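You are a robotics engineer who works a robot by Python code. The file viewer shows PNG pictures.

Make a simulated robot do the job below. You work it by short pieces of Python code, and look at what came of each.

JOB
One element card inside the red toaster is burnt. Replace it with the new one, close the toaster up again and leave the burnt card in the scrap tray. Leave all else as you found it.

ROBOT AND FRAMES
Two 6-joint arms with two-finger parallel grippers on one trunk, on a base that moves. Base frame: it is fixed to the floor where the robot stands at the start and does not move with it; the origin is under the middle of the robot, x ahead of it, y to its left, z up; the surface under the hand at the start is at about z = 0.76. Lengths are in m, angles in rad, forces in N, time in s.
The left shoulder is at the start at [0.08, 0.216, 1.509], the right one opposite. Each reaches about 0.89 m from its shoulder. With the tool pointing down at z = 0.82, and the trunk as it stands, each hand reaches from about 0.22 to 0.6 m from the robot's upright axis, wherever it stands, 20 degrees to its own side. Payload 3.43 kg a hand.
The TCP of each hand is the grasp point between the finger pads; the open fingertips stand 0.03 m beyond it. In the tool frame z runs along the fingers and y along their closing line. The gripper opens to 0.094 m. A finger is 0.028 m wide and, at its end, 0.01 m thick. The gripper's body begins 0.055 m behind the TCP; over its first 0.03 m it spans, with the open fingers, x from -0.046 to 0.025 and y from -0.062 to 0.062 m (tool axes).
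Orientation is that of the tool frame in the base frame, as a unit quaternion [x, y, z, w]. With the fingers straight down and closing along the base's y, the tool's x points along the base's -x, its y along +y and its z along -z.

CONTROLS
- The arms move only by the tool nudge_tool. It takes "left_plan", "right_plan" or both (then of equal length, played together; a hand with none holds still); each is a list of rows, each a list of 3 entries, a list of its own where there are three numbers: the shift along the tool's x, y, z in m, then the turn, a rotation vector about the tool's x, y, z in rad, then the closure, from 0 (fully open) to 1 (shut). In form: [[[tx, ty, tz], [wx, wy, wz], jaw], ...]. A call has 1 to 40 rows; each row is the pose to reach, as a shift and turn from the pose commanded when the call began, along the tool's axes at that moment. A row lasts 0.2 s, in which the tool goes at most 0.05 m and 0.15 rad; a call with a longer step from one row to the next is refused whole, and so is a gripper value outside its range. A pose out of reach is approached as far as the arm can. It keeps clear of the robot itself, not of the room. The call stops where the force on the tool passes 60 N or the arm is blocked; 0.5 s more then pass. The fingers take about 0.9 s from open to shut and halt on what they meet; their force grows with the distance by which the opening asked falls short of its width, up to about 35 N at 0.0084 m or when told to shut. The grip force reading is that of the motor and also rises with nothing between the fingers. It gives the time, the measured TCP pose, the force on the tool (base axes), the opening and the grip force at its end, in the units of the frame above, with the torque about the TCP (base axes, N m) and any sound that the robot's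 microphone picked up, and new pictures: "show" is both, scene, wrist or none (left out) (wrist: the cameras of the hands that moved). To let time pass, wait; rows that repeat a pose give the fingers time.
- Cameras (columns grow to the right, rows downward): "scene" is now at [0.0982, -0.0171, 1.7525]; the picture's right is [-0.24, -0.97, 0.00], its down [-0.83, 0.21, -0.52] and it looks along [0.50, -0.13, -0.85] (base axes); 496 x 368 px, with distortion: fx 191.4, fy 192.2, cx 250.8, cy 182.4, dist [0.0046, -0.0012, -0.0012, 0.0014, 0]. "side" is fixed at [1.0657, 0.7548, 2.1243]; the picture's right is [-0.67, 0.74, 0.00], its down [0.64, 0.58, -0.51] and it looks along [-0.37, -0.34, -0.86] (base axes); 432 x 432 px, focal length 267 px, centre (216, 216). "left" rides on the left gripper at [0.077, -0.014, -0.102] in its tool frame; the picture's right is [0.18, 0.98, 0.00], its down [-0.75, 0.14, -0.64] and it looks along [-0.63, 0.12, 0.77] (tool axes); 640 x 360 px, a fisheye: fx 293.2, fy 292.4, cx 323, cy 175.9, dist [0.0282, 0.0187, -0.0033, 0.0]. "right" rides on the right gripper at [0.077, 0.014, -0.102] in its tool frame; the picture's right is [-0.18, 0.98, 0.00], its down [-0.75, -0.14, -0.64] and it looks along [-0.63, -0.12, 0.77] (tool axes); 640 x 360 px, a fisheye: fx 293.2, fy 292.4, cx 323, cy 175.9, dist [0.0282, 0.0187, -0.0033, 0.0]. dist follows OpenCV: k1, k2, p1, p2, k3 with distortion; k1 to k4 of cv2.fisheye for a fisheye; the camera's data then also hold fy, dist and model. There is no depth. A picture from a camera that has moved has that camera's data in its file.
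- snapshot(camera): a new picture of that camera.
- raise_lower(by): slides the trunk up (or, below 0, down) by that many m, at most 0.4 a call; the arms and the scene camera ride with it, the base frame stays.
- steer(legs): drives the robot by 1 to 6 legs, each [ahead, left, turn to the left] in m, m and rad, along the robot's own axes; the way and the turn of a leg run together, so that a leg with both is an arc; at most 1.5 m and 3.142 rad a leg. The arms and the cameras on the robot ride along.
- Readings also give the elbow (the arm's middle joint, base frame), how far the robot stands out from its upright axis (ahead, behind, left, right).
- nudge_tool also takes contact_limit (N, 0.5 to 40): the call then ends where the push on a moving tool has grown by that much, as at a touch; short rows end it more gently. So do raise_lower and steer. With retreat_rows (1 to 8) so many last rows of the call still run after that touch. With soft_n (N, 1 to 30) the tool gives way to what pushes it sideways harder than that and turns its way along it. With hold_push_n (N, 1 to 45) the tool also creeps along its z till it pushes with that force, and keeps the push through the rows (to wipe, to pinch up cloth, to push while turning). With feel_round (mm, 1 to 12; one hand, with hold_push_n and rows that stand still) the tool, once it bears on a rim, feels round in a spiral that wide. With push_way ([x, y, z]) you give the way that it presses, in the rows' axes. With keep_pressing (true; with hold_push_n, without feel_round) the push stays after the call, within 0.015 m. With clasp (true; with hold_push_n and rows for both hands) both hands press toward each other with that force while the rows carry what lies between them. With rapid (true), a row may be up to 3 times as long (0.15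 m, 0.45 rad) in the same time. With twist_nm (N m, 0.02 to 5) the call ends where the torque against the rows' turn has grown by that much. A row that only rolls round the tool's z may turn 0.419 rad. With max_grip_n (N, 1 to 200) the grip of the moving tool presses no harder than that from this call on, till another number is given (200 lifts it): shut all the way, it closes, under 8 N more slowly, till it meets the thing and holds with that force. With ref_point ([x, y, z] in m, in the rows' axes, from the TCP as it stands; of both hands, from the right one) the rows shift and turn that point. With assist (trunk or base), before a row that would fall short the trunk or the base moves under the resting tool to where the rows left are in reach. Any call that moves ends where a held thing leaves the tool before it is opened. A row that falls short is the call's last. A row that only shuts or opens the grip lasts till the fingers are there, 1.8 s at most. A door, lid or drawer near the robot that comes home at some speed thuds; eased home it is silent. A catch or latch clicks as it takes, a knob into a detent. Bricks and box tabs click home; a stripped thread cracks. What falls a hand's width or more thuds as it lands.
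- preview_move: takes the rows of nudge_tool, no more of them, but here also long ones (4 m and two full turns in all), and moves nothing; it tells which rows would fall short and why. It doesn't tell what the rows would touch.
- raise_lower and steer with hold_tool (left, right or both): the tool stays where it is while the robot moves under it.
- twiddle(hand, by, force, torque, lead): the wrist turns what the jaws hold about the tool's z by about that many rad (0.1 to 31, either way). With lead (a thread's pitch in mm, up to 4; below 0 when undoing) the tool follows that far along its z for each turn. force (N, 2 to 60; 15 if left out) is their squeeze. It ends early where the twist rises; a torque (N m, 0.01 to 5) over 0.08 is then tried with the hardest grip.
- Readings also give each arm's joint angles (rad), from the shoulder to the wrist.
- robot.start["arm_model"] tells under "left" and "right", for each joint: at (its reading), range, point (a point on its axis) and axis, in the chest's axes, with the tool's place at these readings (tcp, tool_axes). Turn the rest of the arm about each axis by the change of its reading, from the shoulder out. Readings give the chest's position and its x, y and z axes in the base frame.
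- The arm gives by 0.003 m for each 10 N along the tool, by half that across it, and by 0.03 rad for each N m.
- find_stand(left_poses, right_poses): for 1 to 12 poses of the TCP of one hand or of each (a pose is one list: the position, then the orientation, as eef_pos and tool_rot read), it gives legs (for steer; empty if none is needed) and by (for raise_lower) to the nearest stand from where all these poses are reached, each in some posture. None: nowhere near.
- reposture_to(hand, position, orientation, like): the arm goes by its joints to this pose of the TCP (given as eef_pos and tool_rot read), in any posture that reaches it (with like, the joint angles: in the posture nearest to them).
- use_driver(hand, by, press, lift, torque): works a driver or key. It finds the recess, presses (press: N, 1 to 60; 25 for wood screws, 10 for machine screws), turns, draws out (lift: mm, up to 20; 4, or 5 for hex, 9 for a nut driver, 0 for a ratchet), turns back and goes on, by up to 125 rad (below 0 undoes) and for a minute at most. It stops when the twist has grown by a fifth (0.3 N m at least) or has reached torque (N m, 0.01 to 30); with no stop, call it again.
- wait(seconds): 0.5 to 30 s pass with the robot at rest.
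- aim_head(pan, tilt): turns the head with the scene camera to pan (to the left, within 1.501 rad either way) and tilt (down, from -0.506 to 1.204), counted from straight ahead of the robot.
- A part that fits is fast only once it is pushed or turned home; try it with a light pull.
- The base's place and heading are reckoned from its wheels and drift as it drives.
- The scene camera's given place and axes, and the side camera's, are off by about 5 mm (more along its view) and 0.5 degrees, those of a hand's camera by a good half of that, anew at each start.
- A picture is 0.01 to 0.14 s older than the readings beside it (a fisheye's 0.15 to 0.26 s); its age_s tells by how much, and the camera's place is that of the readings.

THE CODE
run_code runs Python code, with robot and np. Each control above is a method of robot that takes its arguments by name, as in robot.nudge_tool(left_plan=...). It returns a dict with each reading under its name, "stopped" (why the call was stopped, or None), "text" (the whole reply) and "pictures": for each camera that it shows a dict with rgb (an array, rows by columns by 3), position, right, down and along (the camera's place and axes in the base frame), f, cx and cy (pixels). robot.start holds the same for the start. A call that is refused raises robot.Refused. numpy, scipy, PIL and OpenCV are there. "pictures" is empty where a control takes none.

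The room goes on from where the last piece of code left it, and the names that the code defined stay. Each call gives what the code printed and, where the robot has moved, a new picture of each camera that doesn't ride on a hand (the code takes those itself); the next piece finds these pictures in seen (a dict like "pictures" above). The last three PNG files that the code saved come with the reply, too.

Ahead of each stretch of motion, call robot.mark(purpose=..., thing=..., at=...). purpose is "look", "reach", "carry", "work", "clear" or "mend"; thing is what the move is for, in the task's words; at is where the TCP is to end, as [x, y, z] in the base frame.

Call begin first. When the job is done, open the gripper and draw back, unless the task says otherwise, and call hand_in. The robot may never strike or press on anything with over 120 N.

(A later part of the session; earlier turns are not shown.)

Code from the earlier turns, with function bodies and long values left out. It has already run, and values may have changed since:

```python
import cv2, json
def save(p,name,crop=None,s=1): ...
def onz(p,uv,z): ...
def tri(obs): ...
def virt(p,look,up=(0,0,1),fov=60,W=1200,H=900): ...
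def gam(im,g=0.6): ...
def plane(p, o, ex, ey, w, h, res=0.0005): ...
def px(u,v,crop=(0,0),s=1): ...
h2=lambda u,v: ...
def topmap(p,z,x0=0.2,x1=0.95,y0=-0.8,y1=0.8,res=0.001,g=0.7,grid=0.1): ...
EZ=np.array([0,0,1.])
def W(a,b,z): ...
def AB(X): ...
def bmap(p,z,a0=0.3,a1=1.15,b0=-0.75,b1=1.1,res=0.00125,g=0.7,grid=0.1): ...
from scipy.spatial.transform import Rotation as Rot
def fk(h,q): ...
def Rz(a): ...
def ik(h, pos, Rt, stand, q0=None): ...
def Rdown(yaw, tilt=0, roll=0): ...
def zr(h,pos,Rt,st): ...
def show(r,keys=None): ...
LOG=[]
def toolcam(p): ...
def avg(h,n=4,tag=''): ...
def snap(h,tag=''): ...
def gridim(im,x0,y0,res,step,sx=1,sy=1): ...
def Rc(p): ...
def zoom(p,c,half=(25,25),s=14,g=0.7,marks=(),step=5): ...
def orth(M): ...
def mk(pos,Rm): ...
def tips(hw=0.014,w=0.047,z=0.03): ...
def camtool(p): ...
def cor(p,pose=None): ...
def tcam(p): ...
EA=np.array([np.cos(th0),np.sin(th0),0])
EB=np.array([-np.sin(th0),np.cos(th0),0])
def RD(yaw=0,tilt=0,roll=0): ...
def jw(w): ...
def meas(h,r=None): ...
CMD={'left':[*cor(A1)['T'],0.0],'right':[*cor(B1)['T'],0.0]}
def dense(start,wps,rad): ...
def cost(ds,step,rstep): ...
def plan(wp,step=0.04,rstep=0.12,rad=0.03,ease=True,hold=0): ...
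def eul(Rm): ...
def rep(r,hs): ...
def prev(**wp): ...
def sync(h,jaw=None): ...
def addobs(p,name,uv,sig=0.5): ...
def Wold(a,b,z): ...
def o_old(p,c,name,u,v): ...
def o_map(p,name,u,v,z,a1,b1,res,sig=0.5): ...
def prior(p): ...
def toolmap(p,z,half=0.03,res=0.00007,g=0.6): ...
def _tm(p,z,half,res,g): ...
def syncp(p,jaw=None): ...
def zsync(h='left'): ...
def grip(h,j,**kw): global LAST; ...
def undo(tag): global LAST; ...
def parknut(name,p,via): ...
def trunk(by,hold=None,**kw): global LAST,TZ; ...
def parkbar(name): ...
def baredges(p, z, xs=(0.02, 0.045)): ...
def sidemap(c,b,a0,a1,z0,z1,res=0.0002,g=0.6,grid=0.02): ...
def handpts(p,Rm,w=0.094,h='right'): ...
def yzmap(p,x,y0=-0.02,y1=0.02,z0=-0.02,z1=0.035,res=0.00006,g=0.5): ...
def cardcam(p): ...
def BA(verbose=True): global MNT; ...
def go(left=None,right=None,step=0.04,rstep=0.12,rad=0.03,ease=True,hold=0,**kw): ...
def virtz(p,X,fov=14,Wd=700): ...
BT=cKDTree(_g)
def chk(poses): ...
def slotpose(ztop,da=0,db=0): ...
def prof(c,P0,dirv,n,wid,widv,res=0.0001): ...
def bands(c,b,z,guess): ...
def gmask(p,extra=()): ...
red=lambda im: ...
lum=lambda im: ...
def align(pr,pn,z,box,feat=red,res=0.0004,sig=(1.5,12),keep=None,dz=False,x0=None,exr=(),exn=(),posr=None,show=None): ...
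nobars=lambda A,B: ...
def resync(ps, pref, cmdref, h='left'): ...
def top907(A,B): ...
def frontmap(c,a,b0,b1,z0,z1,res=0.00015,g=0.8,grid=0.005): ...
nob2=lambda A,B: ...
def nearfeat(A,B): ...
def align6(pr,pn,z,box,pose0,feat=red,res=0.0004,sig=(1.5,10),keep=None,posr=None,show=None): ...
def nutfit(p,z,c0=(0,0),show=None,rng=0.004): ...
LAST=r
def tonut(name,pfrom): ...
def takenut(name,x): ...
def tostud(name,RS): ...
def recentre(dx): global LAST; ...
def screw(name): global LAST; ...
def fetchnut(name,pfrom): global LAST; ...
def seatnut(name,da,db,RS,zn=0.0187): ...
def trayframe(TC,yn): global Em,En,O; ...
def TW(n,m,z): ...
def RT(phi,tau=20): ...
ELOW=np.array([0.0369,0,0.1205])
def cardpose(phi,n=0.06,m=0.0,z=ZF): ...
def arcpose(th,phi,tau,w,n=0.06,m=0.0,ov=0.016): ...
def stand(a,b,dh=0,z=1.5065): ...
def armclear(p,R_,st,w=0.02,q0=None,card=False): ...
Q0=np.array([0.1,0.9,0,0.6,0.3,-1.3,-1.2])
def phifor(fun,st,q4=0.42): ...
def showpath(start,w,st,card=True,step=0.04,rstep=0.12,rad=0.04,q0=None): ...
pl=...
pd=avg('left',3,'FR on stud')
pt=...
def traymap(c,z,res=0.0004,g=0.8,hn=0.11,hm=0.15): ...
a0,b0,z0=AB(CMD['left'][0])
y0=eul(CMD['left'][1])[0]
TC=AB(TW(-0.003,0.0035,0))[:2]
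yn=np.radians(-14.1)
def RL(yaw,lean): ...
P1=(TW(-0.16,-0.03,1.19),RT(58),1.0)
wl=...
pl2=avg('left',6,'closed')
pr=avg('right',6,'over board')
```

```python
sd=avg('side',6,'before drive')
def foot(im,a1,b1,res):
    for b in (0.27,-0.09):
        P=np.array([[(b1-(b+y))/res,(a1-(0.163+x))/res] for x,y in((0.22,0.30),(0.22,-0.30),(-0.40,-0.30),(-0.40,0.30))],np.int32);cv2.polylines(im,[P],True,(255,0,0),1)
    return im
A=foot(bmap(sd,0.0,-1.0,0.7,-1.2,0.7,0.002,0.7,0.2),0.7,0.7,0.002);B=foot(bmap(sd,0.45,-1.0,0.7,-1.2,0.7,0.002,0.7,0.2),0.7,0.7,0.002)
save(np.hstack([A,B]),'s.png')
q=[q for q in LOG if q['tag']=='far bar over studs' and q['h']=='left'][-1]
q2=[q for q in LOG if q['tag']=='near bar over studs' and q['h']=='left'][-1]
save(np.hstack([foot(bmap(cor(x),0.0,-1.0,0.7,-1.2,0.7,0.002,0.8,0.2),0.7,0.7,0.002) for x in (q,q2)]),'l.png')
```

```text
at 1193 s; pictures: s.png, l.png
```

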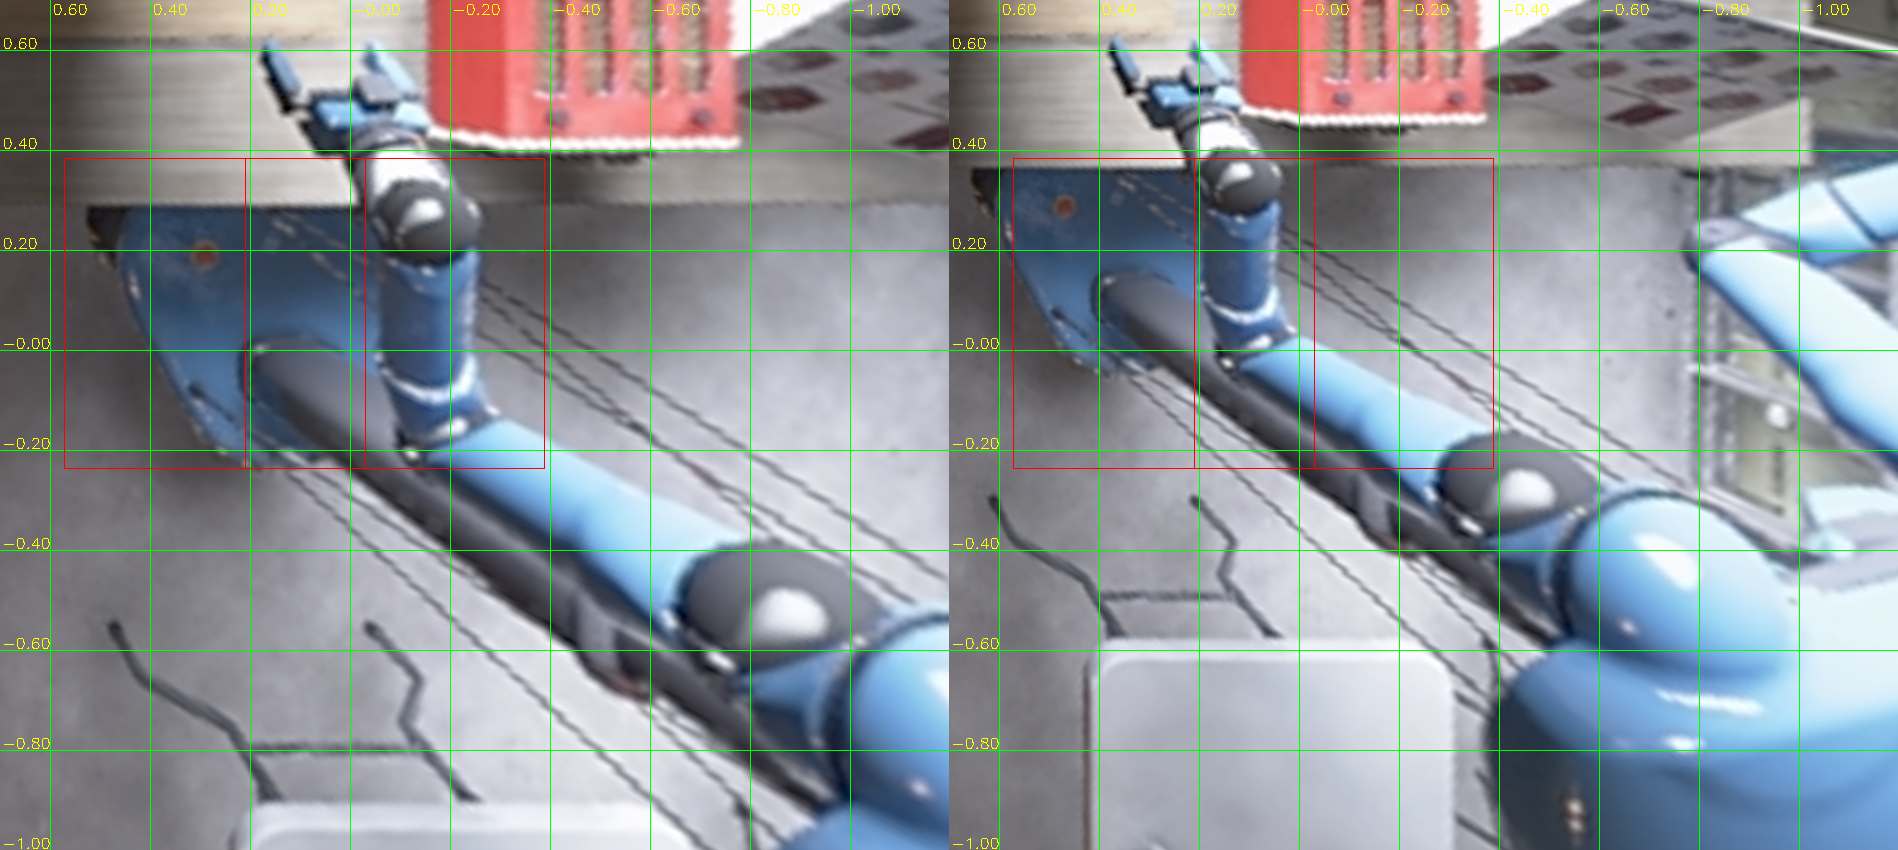

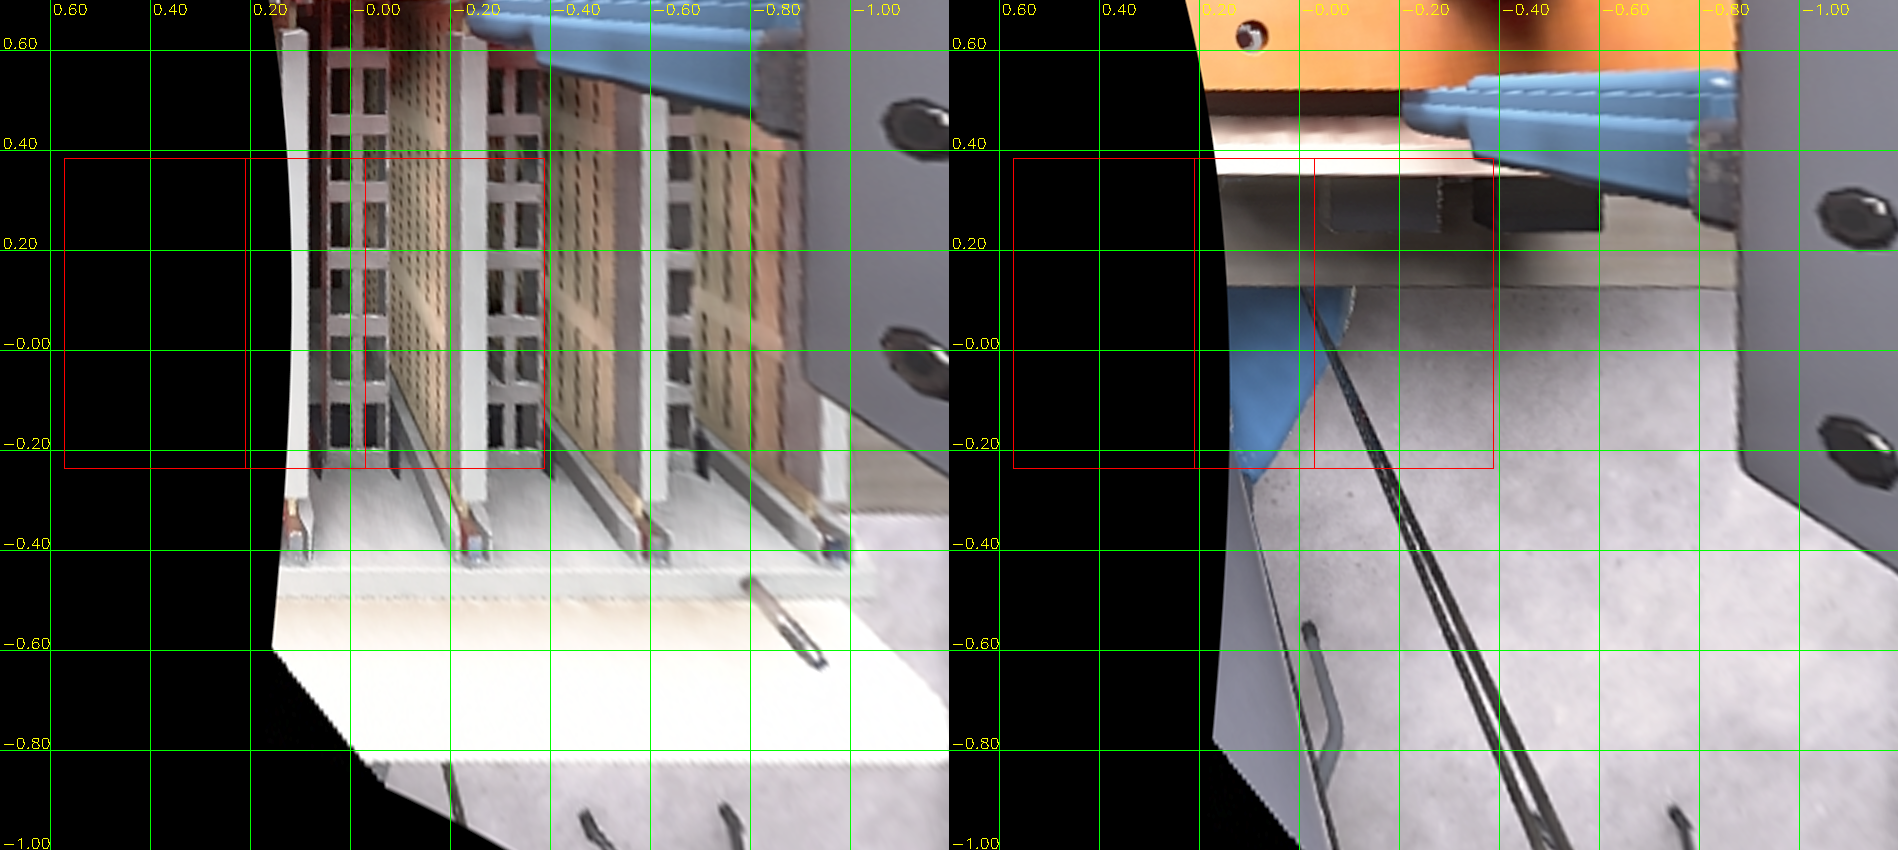

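```python
robot.mark(purpose='carry',thing='burnt card to the scrap tray',at=cardpose(15.5)[0].tolist())
pr0=pr
r=robot.steer(legs=[[0,-0.36,0]],hold_tool='right');LAST=r
print(r['text'])
pr=avg('right',6,'after drive');save(pr,'r.png',s=2);pl3=avg('left',6,'after drive');save(pl3,'l.png',s=2)
print(AB(prior(pr)[0]),eul(prior(pr)[1]),AB(prior(pl3)[0]),AB(np.array(r['chest position'])))
save(np.hstack([traymap(cor(pr0),0.792,0.0006,0.8,0.25,0.3),traymap(cor(pr),0.792,0.0006,0.8,0.25,0.3)]),'s.png')
```

```text
time: 1200.7
left_eef_pos: [0.6451, -0.0427, 1.0601]
left_tool_rot: [0.209, 0.922, -0.071, 0.318]
left_ft_force: [-0.4, 0.1, -0.8]
left_moment: [-0.01, -0.03, 0.01]
left_gripper_width: 0.094
left_grasp_force: 0.1
left_joint angles: [0.461, -0.141, 0.0, 2.368, 0.283, -1.614, -0.367]
left_elbow: [0.2548, 0.0045, 1.057]
right_eef_pos: [0.5271, -0.531, 1.1881]
right_tool_rot: [-0.444, 0.744, -0.365, 0.341]
right_ft_force: [0.0, 0.0, -0.5]
right_moment: [0.02, 0.08, 0.03]
right_gripper_width: 0.0066
right_grasp_force: 35.1
right_joint angles: [-0.098, 0.075, 0.0, 2.412, 0.051, -1.442, -1.395]
right_elbow: [0.1464, -0.4049, 1.065]
trunk travel left (down, up): [-0.753, 0.087]
robot x, y, heading: [0.1065, -0.1553, -0.445]
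stands out: [0.574, 0.399, 0.393, 0.347]
chest position: [0.1058, -0.155, 1.4209]
chest axes: [[0.9054, -0.4245, -0.0001], [0.4245, 0.9054, 0.0002], [0.0001, -0.0002, 1.0]]
head pan, tilt: [-0.246, 1.025]
[ 0.70242452 -0.25792802  1.18861235] [ 92.64  10.58 -59.28] [0.60247024 0.23335761 1.06052571] [ 0.16139319 -0.09576469  1.4209    ]
at 1201 s; pictures: scene, side, r.png, l.png, s.png
```

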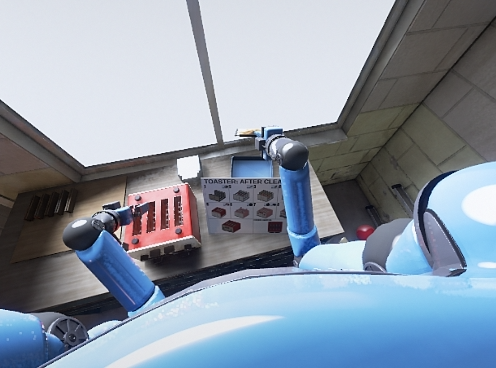

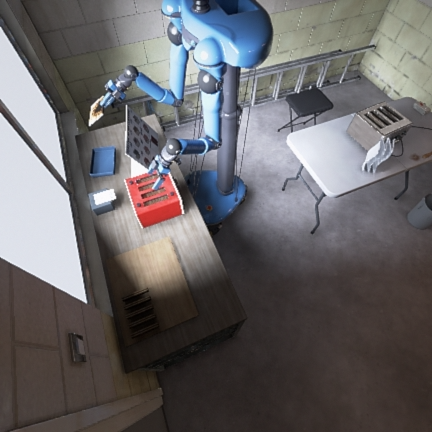

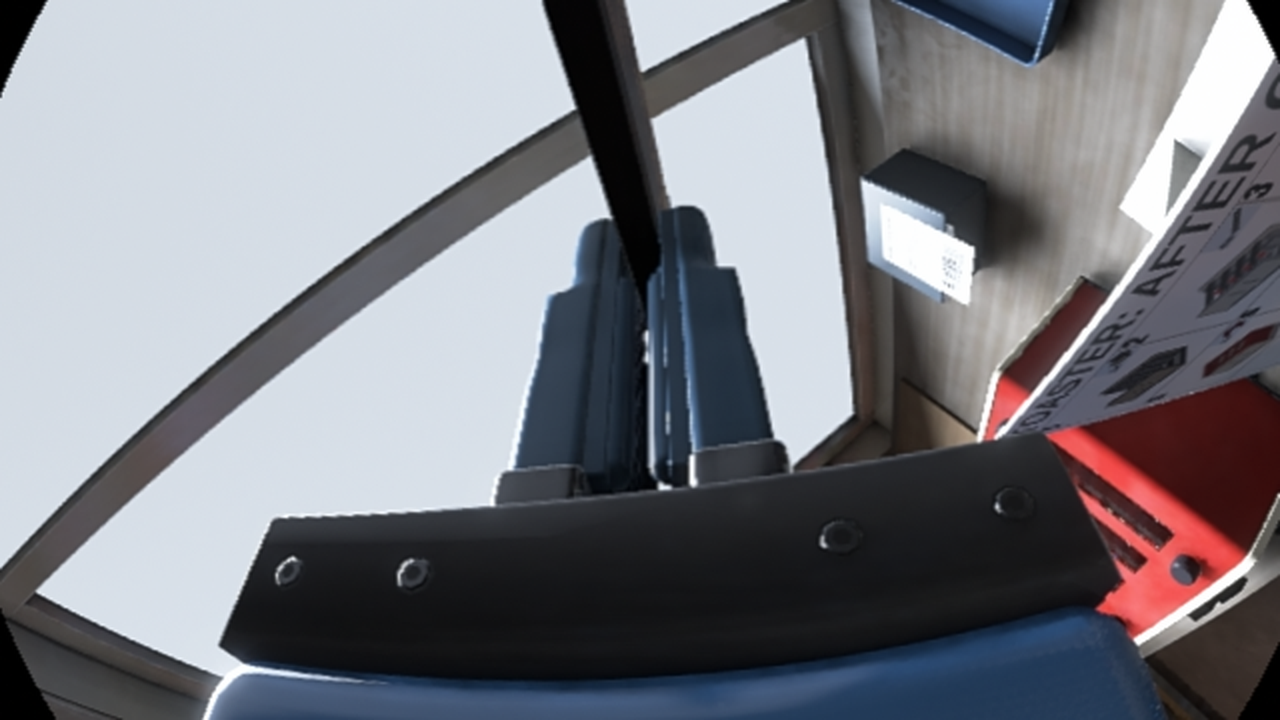

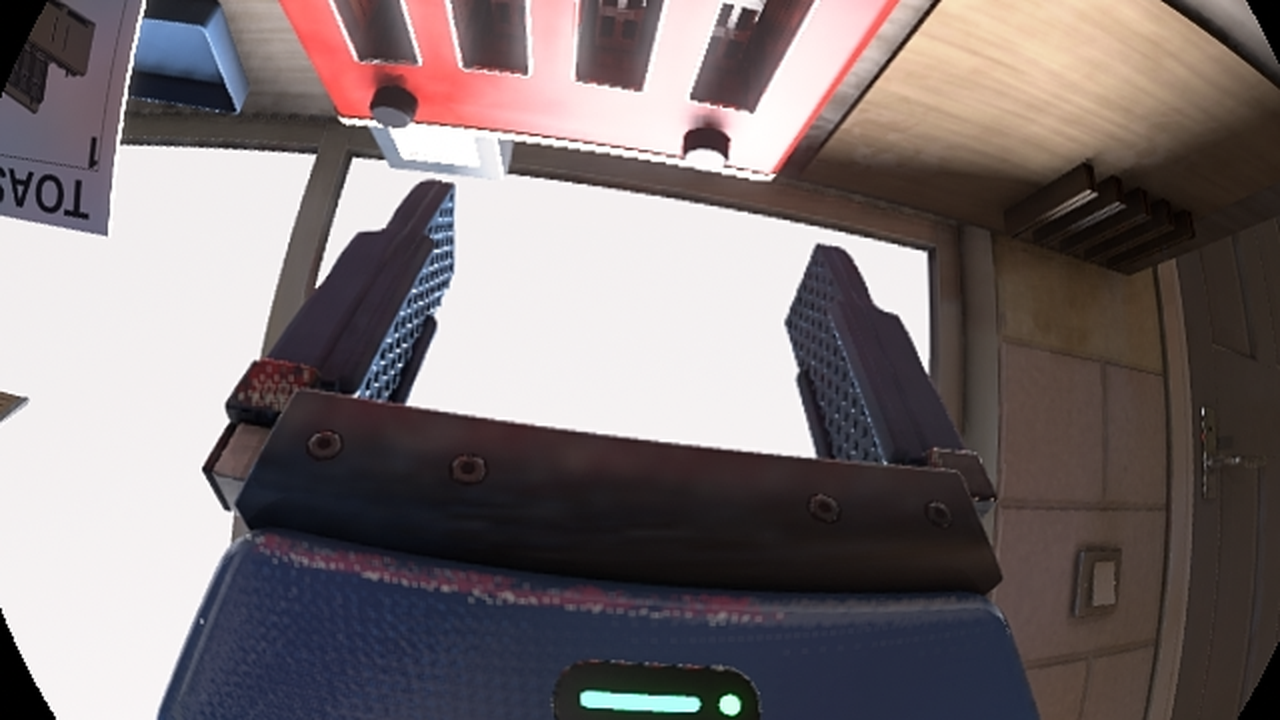

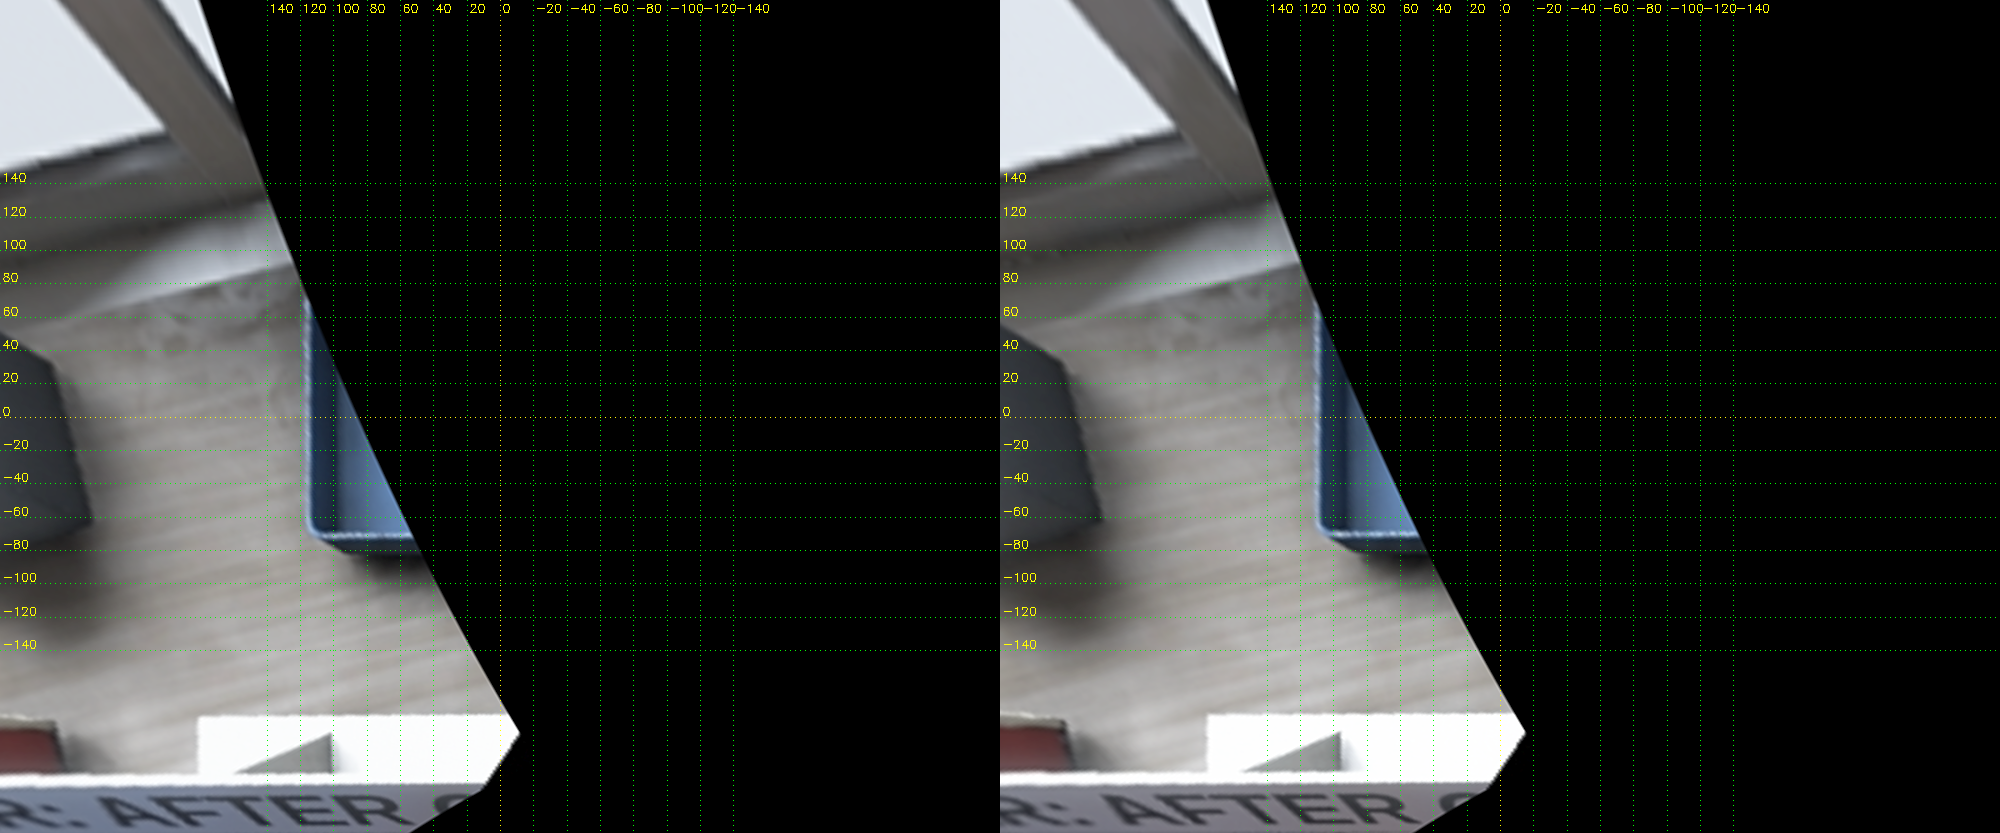

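```python
TC=AB(TW(0.002,-0.0045,0))[:2];trayframe(TC,yn);print(TC)
from scipy.spatial import cKDTree
BT=cKDTree(BT.data-0.005*EB+0.001*EA)
cp=LAST['chest position'];ax=LAST['chest axes'];st3=(cp[0],cp[1],np.arctan2(ax[0][1],ax[0][0]),cp[2])
syncp(pr,1.0);syncp(pl3,0.0)
qn=np.array(LAST['right_joint angles']);print(np.round(ik('right',CMD['right'][0],CMD['right'][1],st3,qn)[0]-qn,3))
wd=[(*cardpose(42,n=0.045,m=-0.005,z=1.02),1.0),(*cardpose(22,n=0.05,z=0.88),1.0),(*cardpose(16,n=0.057,z=0.80),1.0)]
q=showpath(CMD['right'],wd,st3,q0=qn)
prev(right=wd)
# window frame: front face, seen from two places
def wallmap(c,a):
    im=gam(plane(c,W(a,0.1,1.05),-EB,-EZ,0.6,0.32,0.001),0.6).copy()
    for z in np.arange(0.75,1.05,0.05): j=int((1.05-z)/0.001);im[min(j,im.shape[0]-1),::4]=(0,255,0);cv2.putText(im,'%.2f'%z,(2,j-2),0,0.4,(255,255,0),1)
    return im
sc=avg('scene',6,'after drive')
save(np.vstack([np.hstack([wallmap(c,a) for c in (cor(pl),cor(pl3),sc)]) for a in (0.96,1.0,1.04)]),'s.png')
```

```text
[ 0.86630093 -0.2637191 ]
[ 0.004  0.002  0.    -0.004  0.004  0.    -0.001]
n -0.128 m -0.028 z 1.169 e 0.000 [-0.07  0.15  2.27  0.09 -1.45 -1.39] fore 0.215 wrist 0.192 hand 0.122 amax 0.856 zmin 1.094
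n -0.096 m -0.022 z 1.149 e 0.000 [-0.05  0.23  2.13  0.12 -1.45 -1.39] fore 0.190 wrist 0.186 hand 0.117 amax 0.883 zmin 1.067
n -0.064 m -0.016 z 1.129 e 0.000 [-0.03  0.3   1.97  0.15 -1.44 -1.39] fore 0.168 wrist 0.188 hand 0.121 amax 0.910 zmin 1.040
n -0.038 m -0.012 z 1.101 e 0.000 [-0.02  0.37  1.81  0.17 -1.43 -1.39] fore 0.149 wrist 0.189 hand 0.126 amax 0.928 zmin 1.006
n -0.022 m -0.010 z 1.067 e 0.000 [-0.01  0.43  1.64  0.2  -1.42 -1.39] fore 0.132 wrist 0.187 hand 0.125 amax 0.934 zmin 0.963
n -0.009 m -0.008 z 1.031 e 0.000 [ 0.01  0.49  1.46  0.23 -1.41 -1.39] fore 0.118 wrist 0.189 hand 0.127 amax 0.935 zmin 0.919
n  0.003 m -0.007 z 0.995 e 0.000 [ 0.02  0.56  1.26  0.26 -1.37 -1.41] fore 0.107 wrist 0.195 hand 0.134 amax 0.936 zmin 0.878
n  0.013 m -0.007 z 0.958 e 0.000 [ 0.02  0.62  1.05  0.28 -1.28 -1.44] fore 0.098 wrist 0.198 hand 0.143 amax 0.940 zmin 0.839
n  0.022 m -0.007 z 0.921 e 0.000 [ 0.03  0.71  0.77  0.31 -1.16 -1.49] fore 0.098 wrist 0.204 hand 0.159 amax 0.943 zmin 0.800
11 rows every row is in reach
at 1201 s; pictures: scene, side, s.png
```

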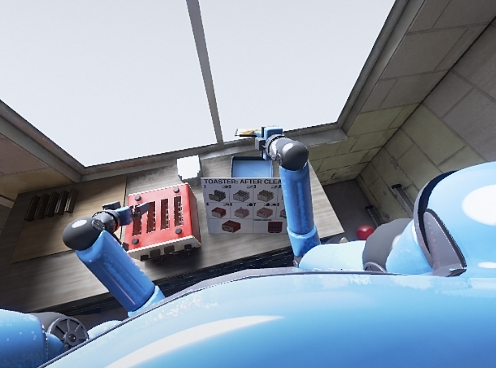

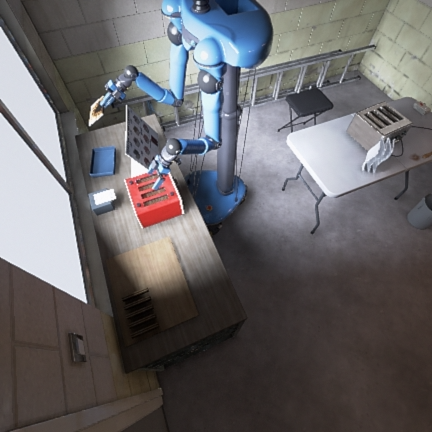

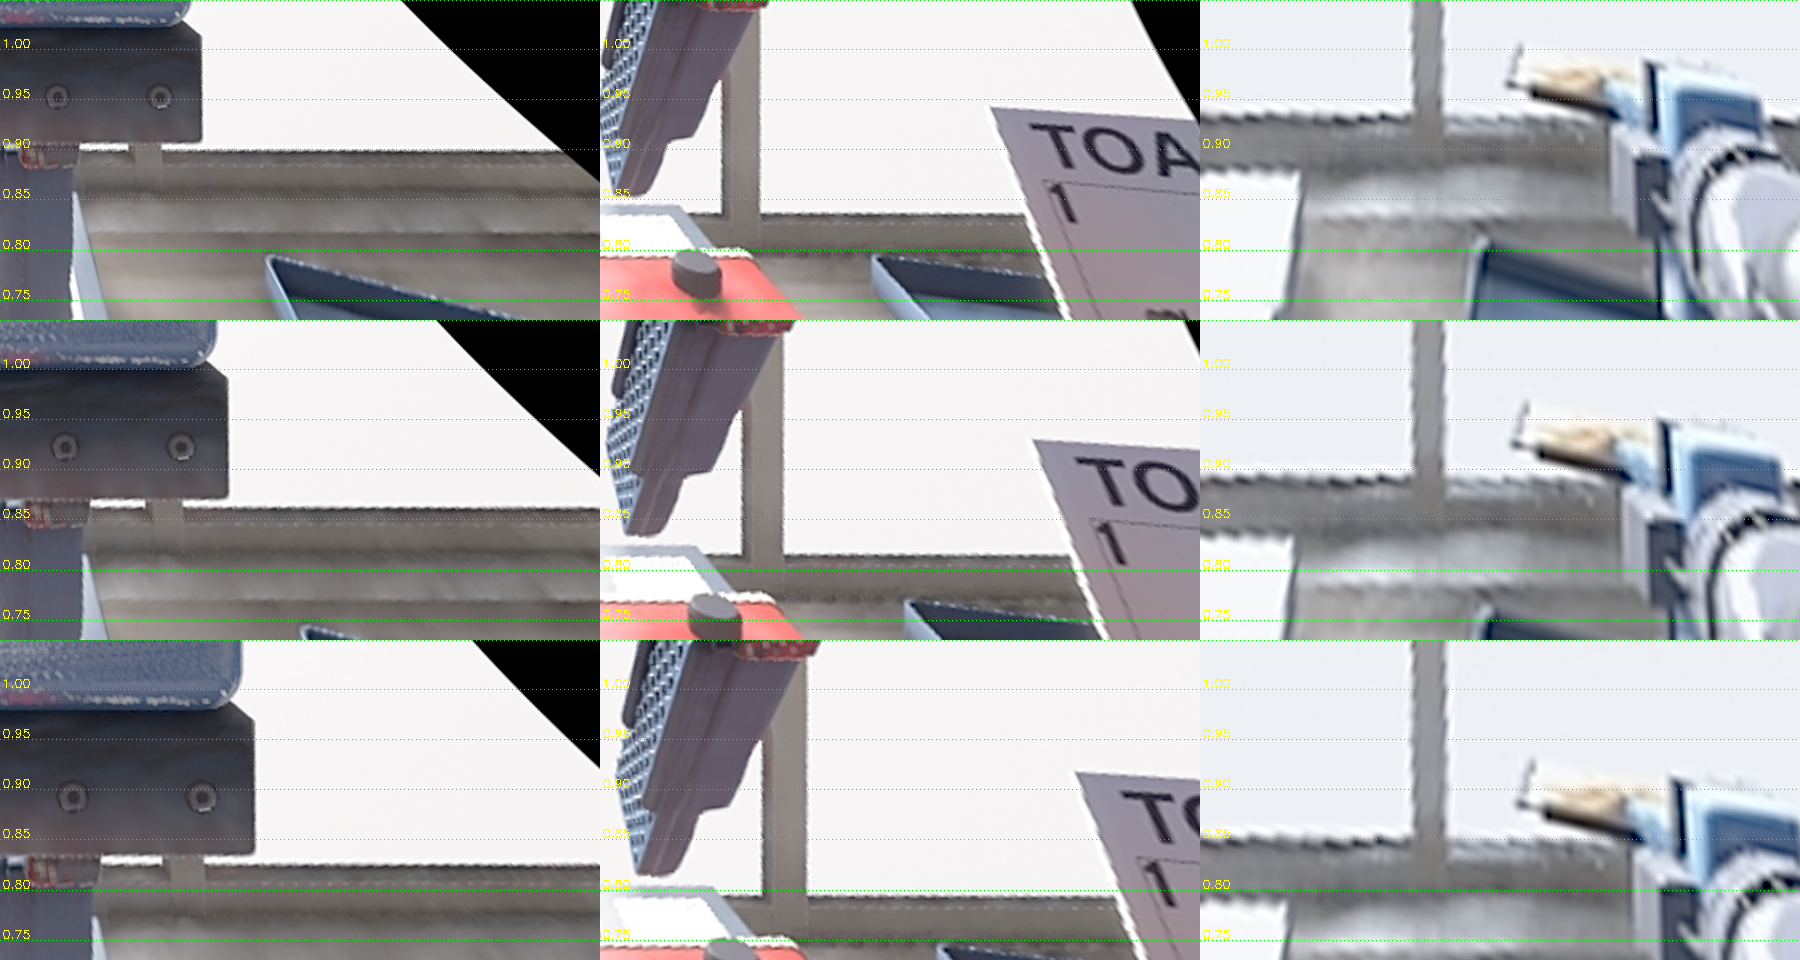

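```python
wd=[(*cardpose(42,n=0.055,m=-0.005,z=1.02),1.0),(*cardpose(22,n=0.057,z=0.88),1.0),(*cardpose(16,n=0.057,z=0.80),1.0)]
go(right=wd,step=0.032,rstep=0.10,rad=0.04,hold=2)
pr=avg('right',6,'over tray');save(pr,'r.png',s=2)
t,Rt=prior(pr);E=t+Rt@ELOW;print('lower edge n,m,z',(E-O)@En,(E-O)@Em,E[2])
save(np.hstack([traymap(cor(pr),0.792),traymap(cor(pr),0.762)]),'s.png')
sd=avg('side',6,'over tray');pl4=avg('left',4,'over tray')
save(np.hstack([zoom(sd,(130,135),(55,50),8,0.7,step=10),cv2.resize(gam(pl4['rgb'][:200,:220],0.7),None,fx=4,fy=4,interpolation=cv2.INTER_CUBIC)]),'l.png')
```

```text
t 1203.9 stopped None trunk [-0.753, 0.087]
right ab [ 0.8864 -0.2767  0.9214] ypr [ 81.89  19.03 -16.96] err mm [ 0.  -1.2  0.4] F [-0.   0.3 -0.6] M [-0.   -0.01  0.01] w 0.0066 g 34.9 q [0.03, 0.709, 0.0, 0.778, 0.305, -1.159, -1.485]
  > right joints allow a turn about the tool's z of: [4.363, -1.396]
lower edge n,m,z 0.057705567132962314 -0.0007500683880007536 0.7999236779340824
at 1204 s; pictures: scene, side, r.png, s.png, l.png
```

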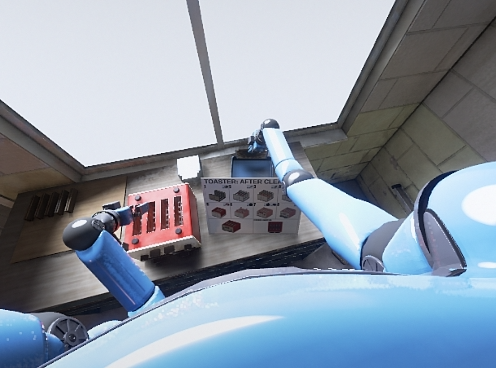

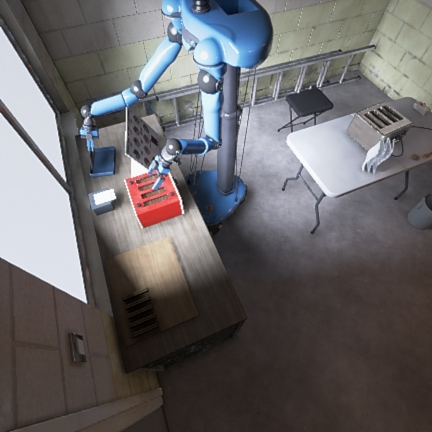

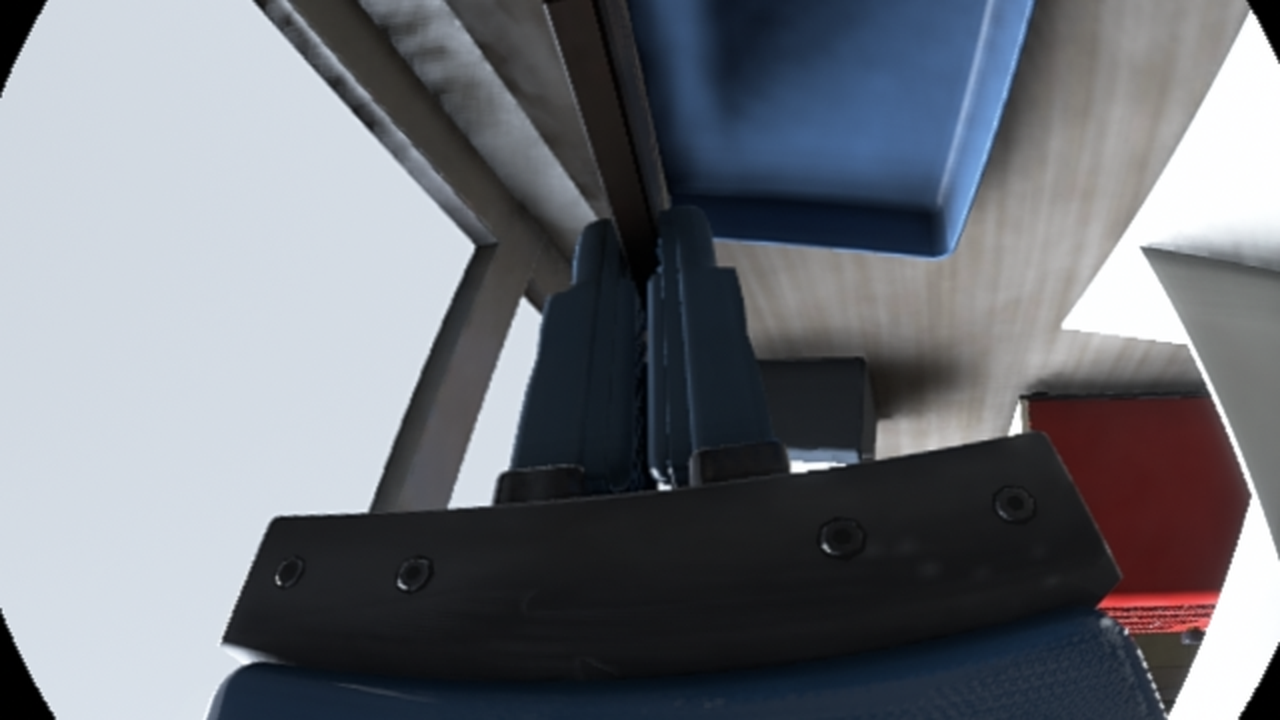

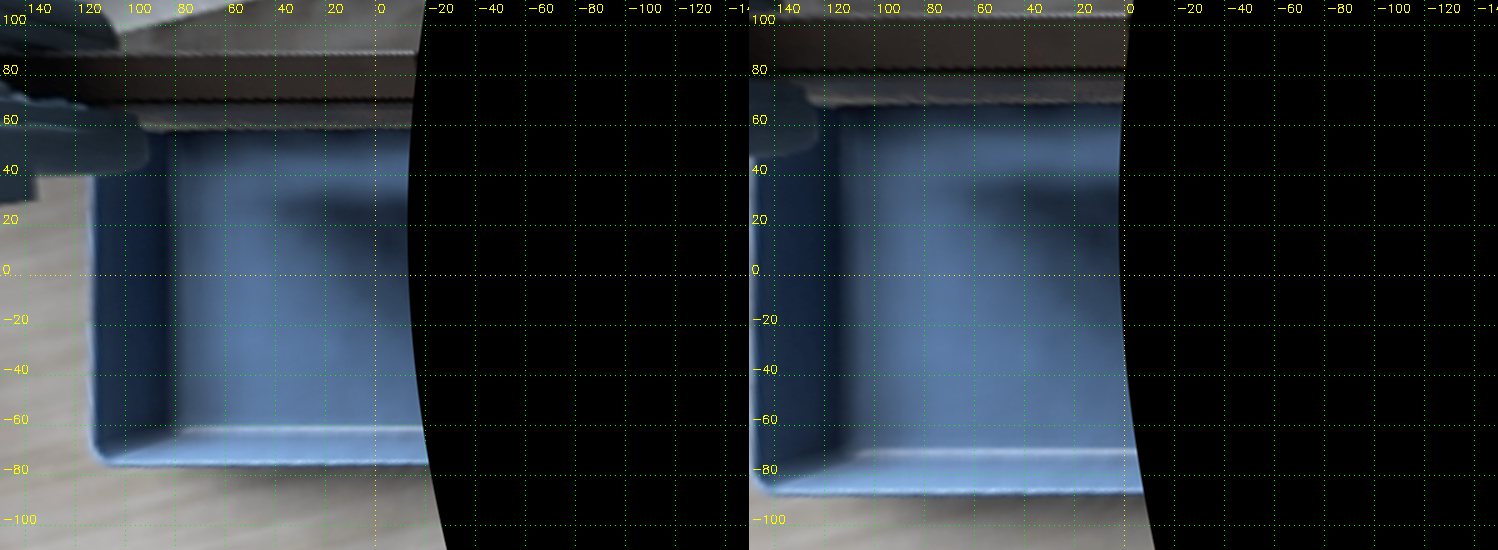

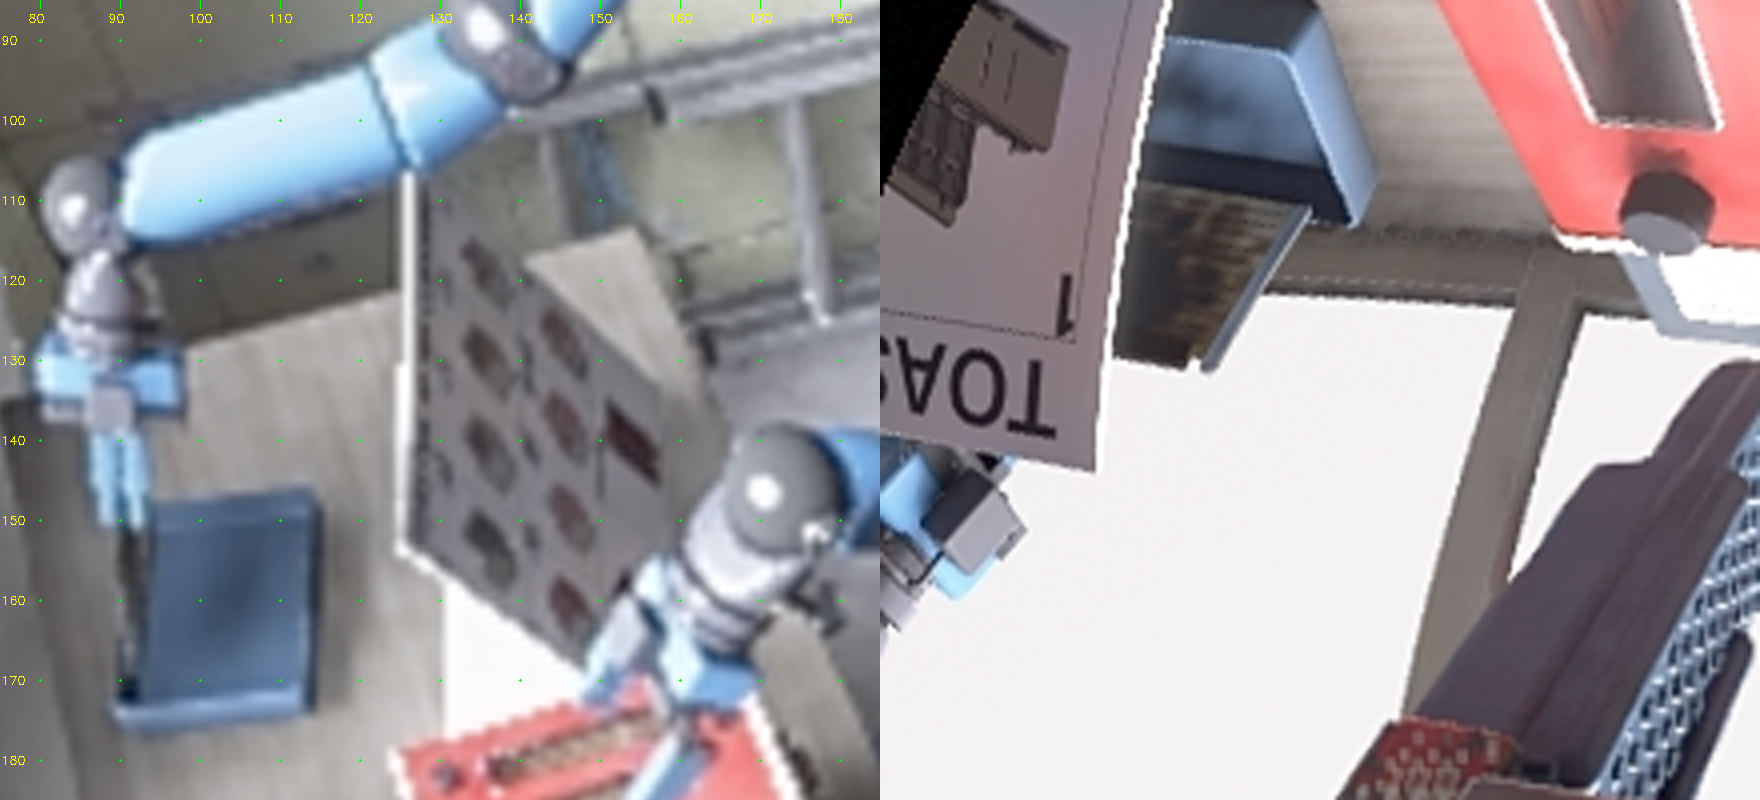

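```python
r=go(right=[(*cardpose(16,n=0.059,z=0.756),1.0)],step=0.003,ease=False,contact_limit=3)
pr=avg('right',4,'card on tray floor');syncp(pr,1.0)
t,Rt=prior(pr);E=t+Rt@ELOW;print('lower edge n,m,z',(E-O)@En,(E-O)@Em,E[2]);save(pr,'r.png',s=2)
NE,ME,ZF=(E-O)@En,(E-O)@Em,E[2]
mF=(t+Rt@np.array([0,0,0.015])-O)@Em
for th,tau in ((27,20),(36,16),(45,12),(53,8),(60,4),(65,2),(69,0)):
    fun=lambda f:arcpose(th,f,tau,0.05,NE,mF,0.018)
    ph_=phifor(fun,st3,0.40);q,e,f,wc,h=armclear(*fun(ph_),st3,0.05,q0=Q0);p_,R_=fun(ph_)
    tip=p_+R_@np.array([0,0.035,0.033])
    print(th,'phi %.1f'%ph_,np.round(q,2),'fore %.3f'%f,'TCP n %.3f z %.3f'%((p_-O)@En,p_[2]),'outer tip n %.3f z %.3f'%((tip-O)@En,tip[2]))
print(np.round(ik('right',t,Rt,st3,Q0)[0],3),LAST['right_joint angles'])
```

```text
t 1206.7 stopped stopped in row 12 (right hand): the force on the tool changed by as much as was asked; the commanded pose now lies on the row's line, as far along as the tool got trunk [-0.753, 0.087]
right ab [ 0.89   -0.2748  0.8909] ypr [ 81.74  18.99 -17.03] err mm [ 1.7  1.2 13.9] F [0.2 0.2 0.3] M [0.02 0.01 0.02] w 0.0066 g 35.2 q [0.028, 0.764, 0.0, 0.576, 0.328, -1.021, -1.534]
  > right joints allow a turn about the tool's z of: [4.538, -1.396]
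  > stopped in row 12 (right hand): the force on the tool changed by as much as was asked; the commanded pose now lies on the row's line, as far along as the tool got
lower edge n,m,z 0.05983832753530799 0.0010081179895322704 0.7700432913894806
27 phi 13.6 [ 0.03  0.86  0.    0.4   0.35 -0.98 -1.56] fore 0.114 TCP n 0.026 z 0.891 outer tip n -0.001 z 0.853
36 phi 10.7 [ 0.01  0.85  0.    0.4   0.27 -1.02 -1.47] fore 0.110 TCP n 0.011 z 0.881 outer tip n -0.017 z 0.843
45 phi 9.3 [-0.02  0.84  0.    0.4   0.19 -1.03 -1.4 ] fore 0.103 TCP n -0.001 z 0.869 outer tip n -0.031 z 0.832
53 phi 9.3 [-0.05  0.82  0.    0.4   0.1  -1.03 -1.33] fore 0.093 TCP n -0.011 z 0.857 outer tip n -0.041 z 0.819
60 phi 10.4 [-0.08  0.8   0.    0.4   0.01 -1.01 -1.25] fore 0.083 TCP n -0.019 z 0.846 outer tip n -0.047 z 0.808
65 phi 11.6 [-0.1   0.79  0.    0.4  -0.04 -0.99 -1.21] fore 0.074 TCP n -0.024 z 0.838 outer tip n -0.051 z 0.799
69 phi 13.1 [-0.12  0.77  0.    0.4  -0.1  -0.96 -1.16] fore 0.066 TCP n -0.027 z 0.831 outer tip n -0.054 z 0.791
[ 0.029  0.781  0.     0.542  0.334 -1.003 -1.542] [0.028, 0.764, 0.0, 0.576, 0.328, -1.021, -1.534]
at 1207 s; pictures: scene, side, r.png
```

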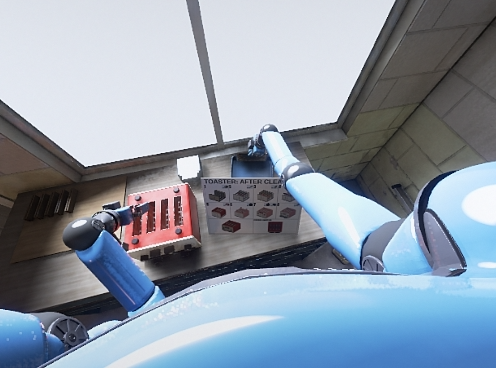

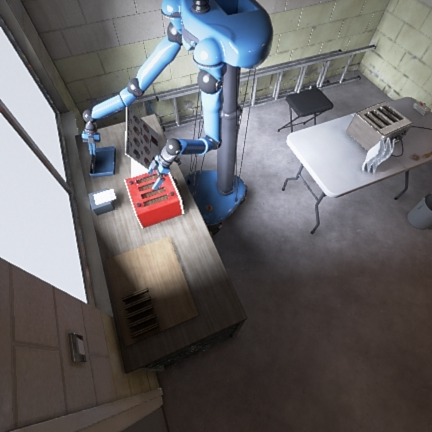

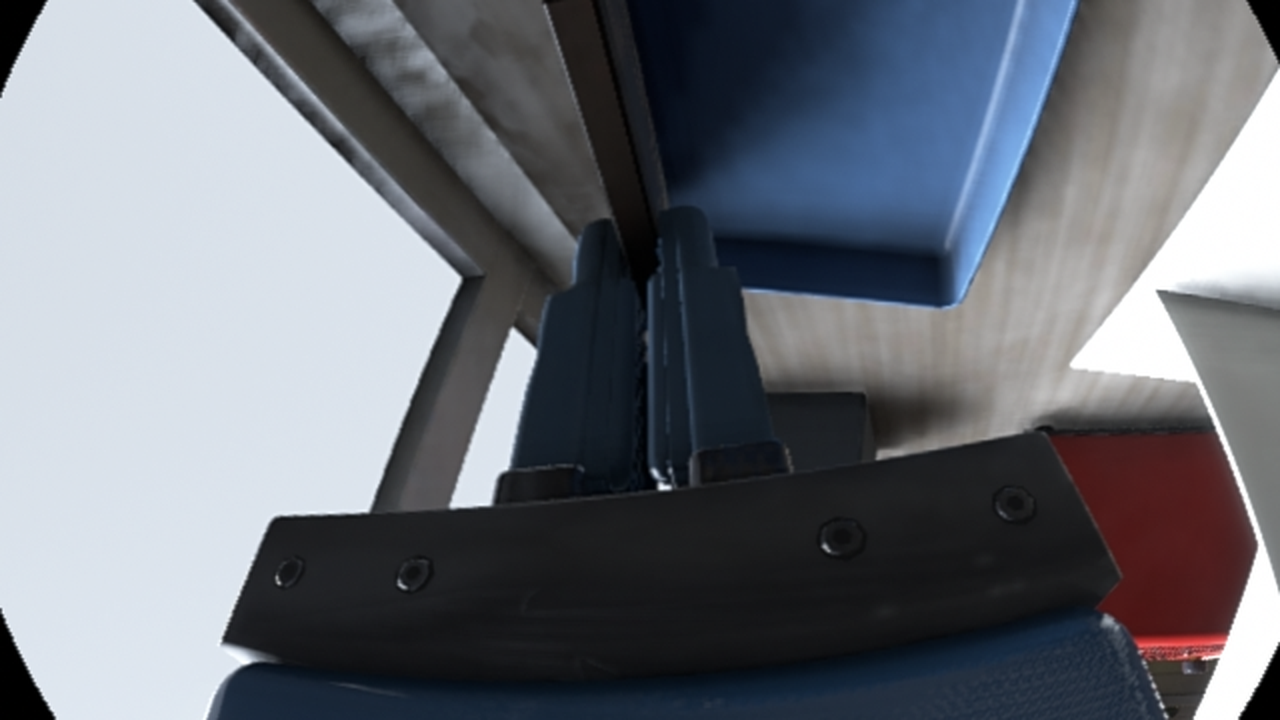

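```python
pl5=avg('left',8,'card on tray floor')
dn=np.array([0.341,0,0.940]);ln=np.array([-0.940,0,0.341])
def cardmap(c,pq):
    t,Rt=prior(pq);res=0.0002
    im=gam(plane(c,t+Rt@(0.13*ln-0.02*dn),-Rt@ln,Rt@dn,0.16,0.18,res),0.6).copy()
    for k in np.arange(0,0.16,0.01):
        j=int((k+0.02)/res);im[j,::5]=(0,255,0);cv2.putText(im,'%d'%round(k*1e3),(2,j-2),0,0.4,(255,255,0),1)
    for k in np.arange(0,0.13,0.02):
        i=int((0.13-k)/res);im[::5,i]=(0,255,0);cv2.putText(im,'%d'%round(k*1e3),(i+2,12),0,0.4,(255,255,0),1)
    return im
prA=[q for q in LOG if q['h']=='right' and q['tag']=='over tray'][-1]
save(np.hstack([cardmap(cor(pl4),prA),cardmap(cor(pl5),pr)]),'s.png')
```

```text
at 1207 s; pictures: s.png
```

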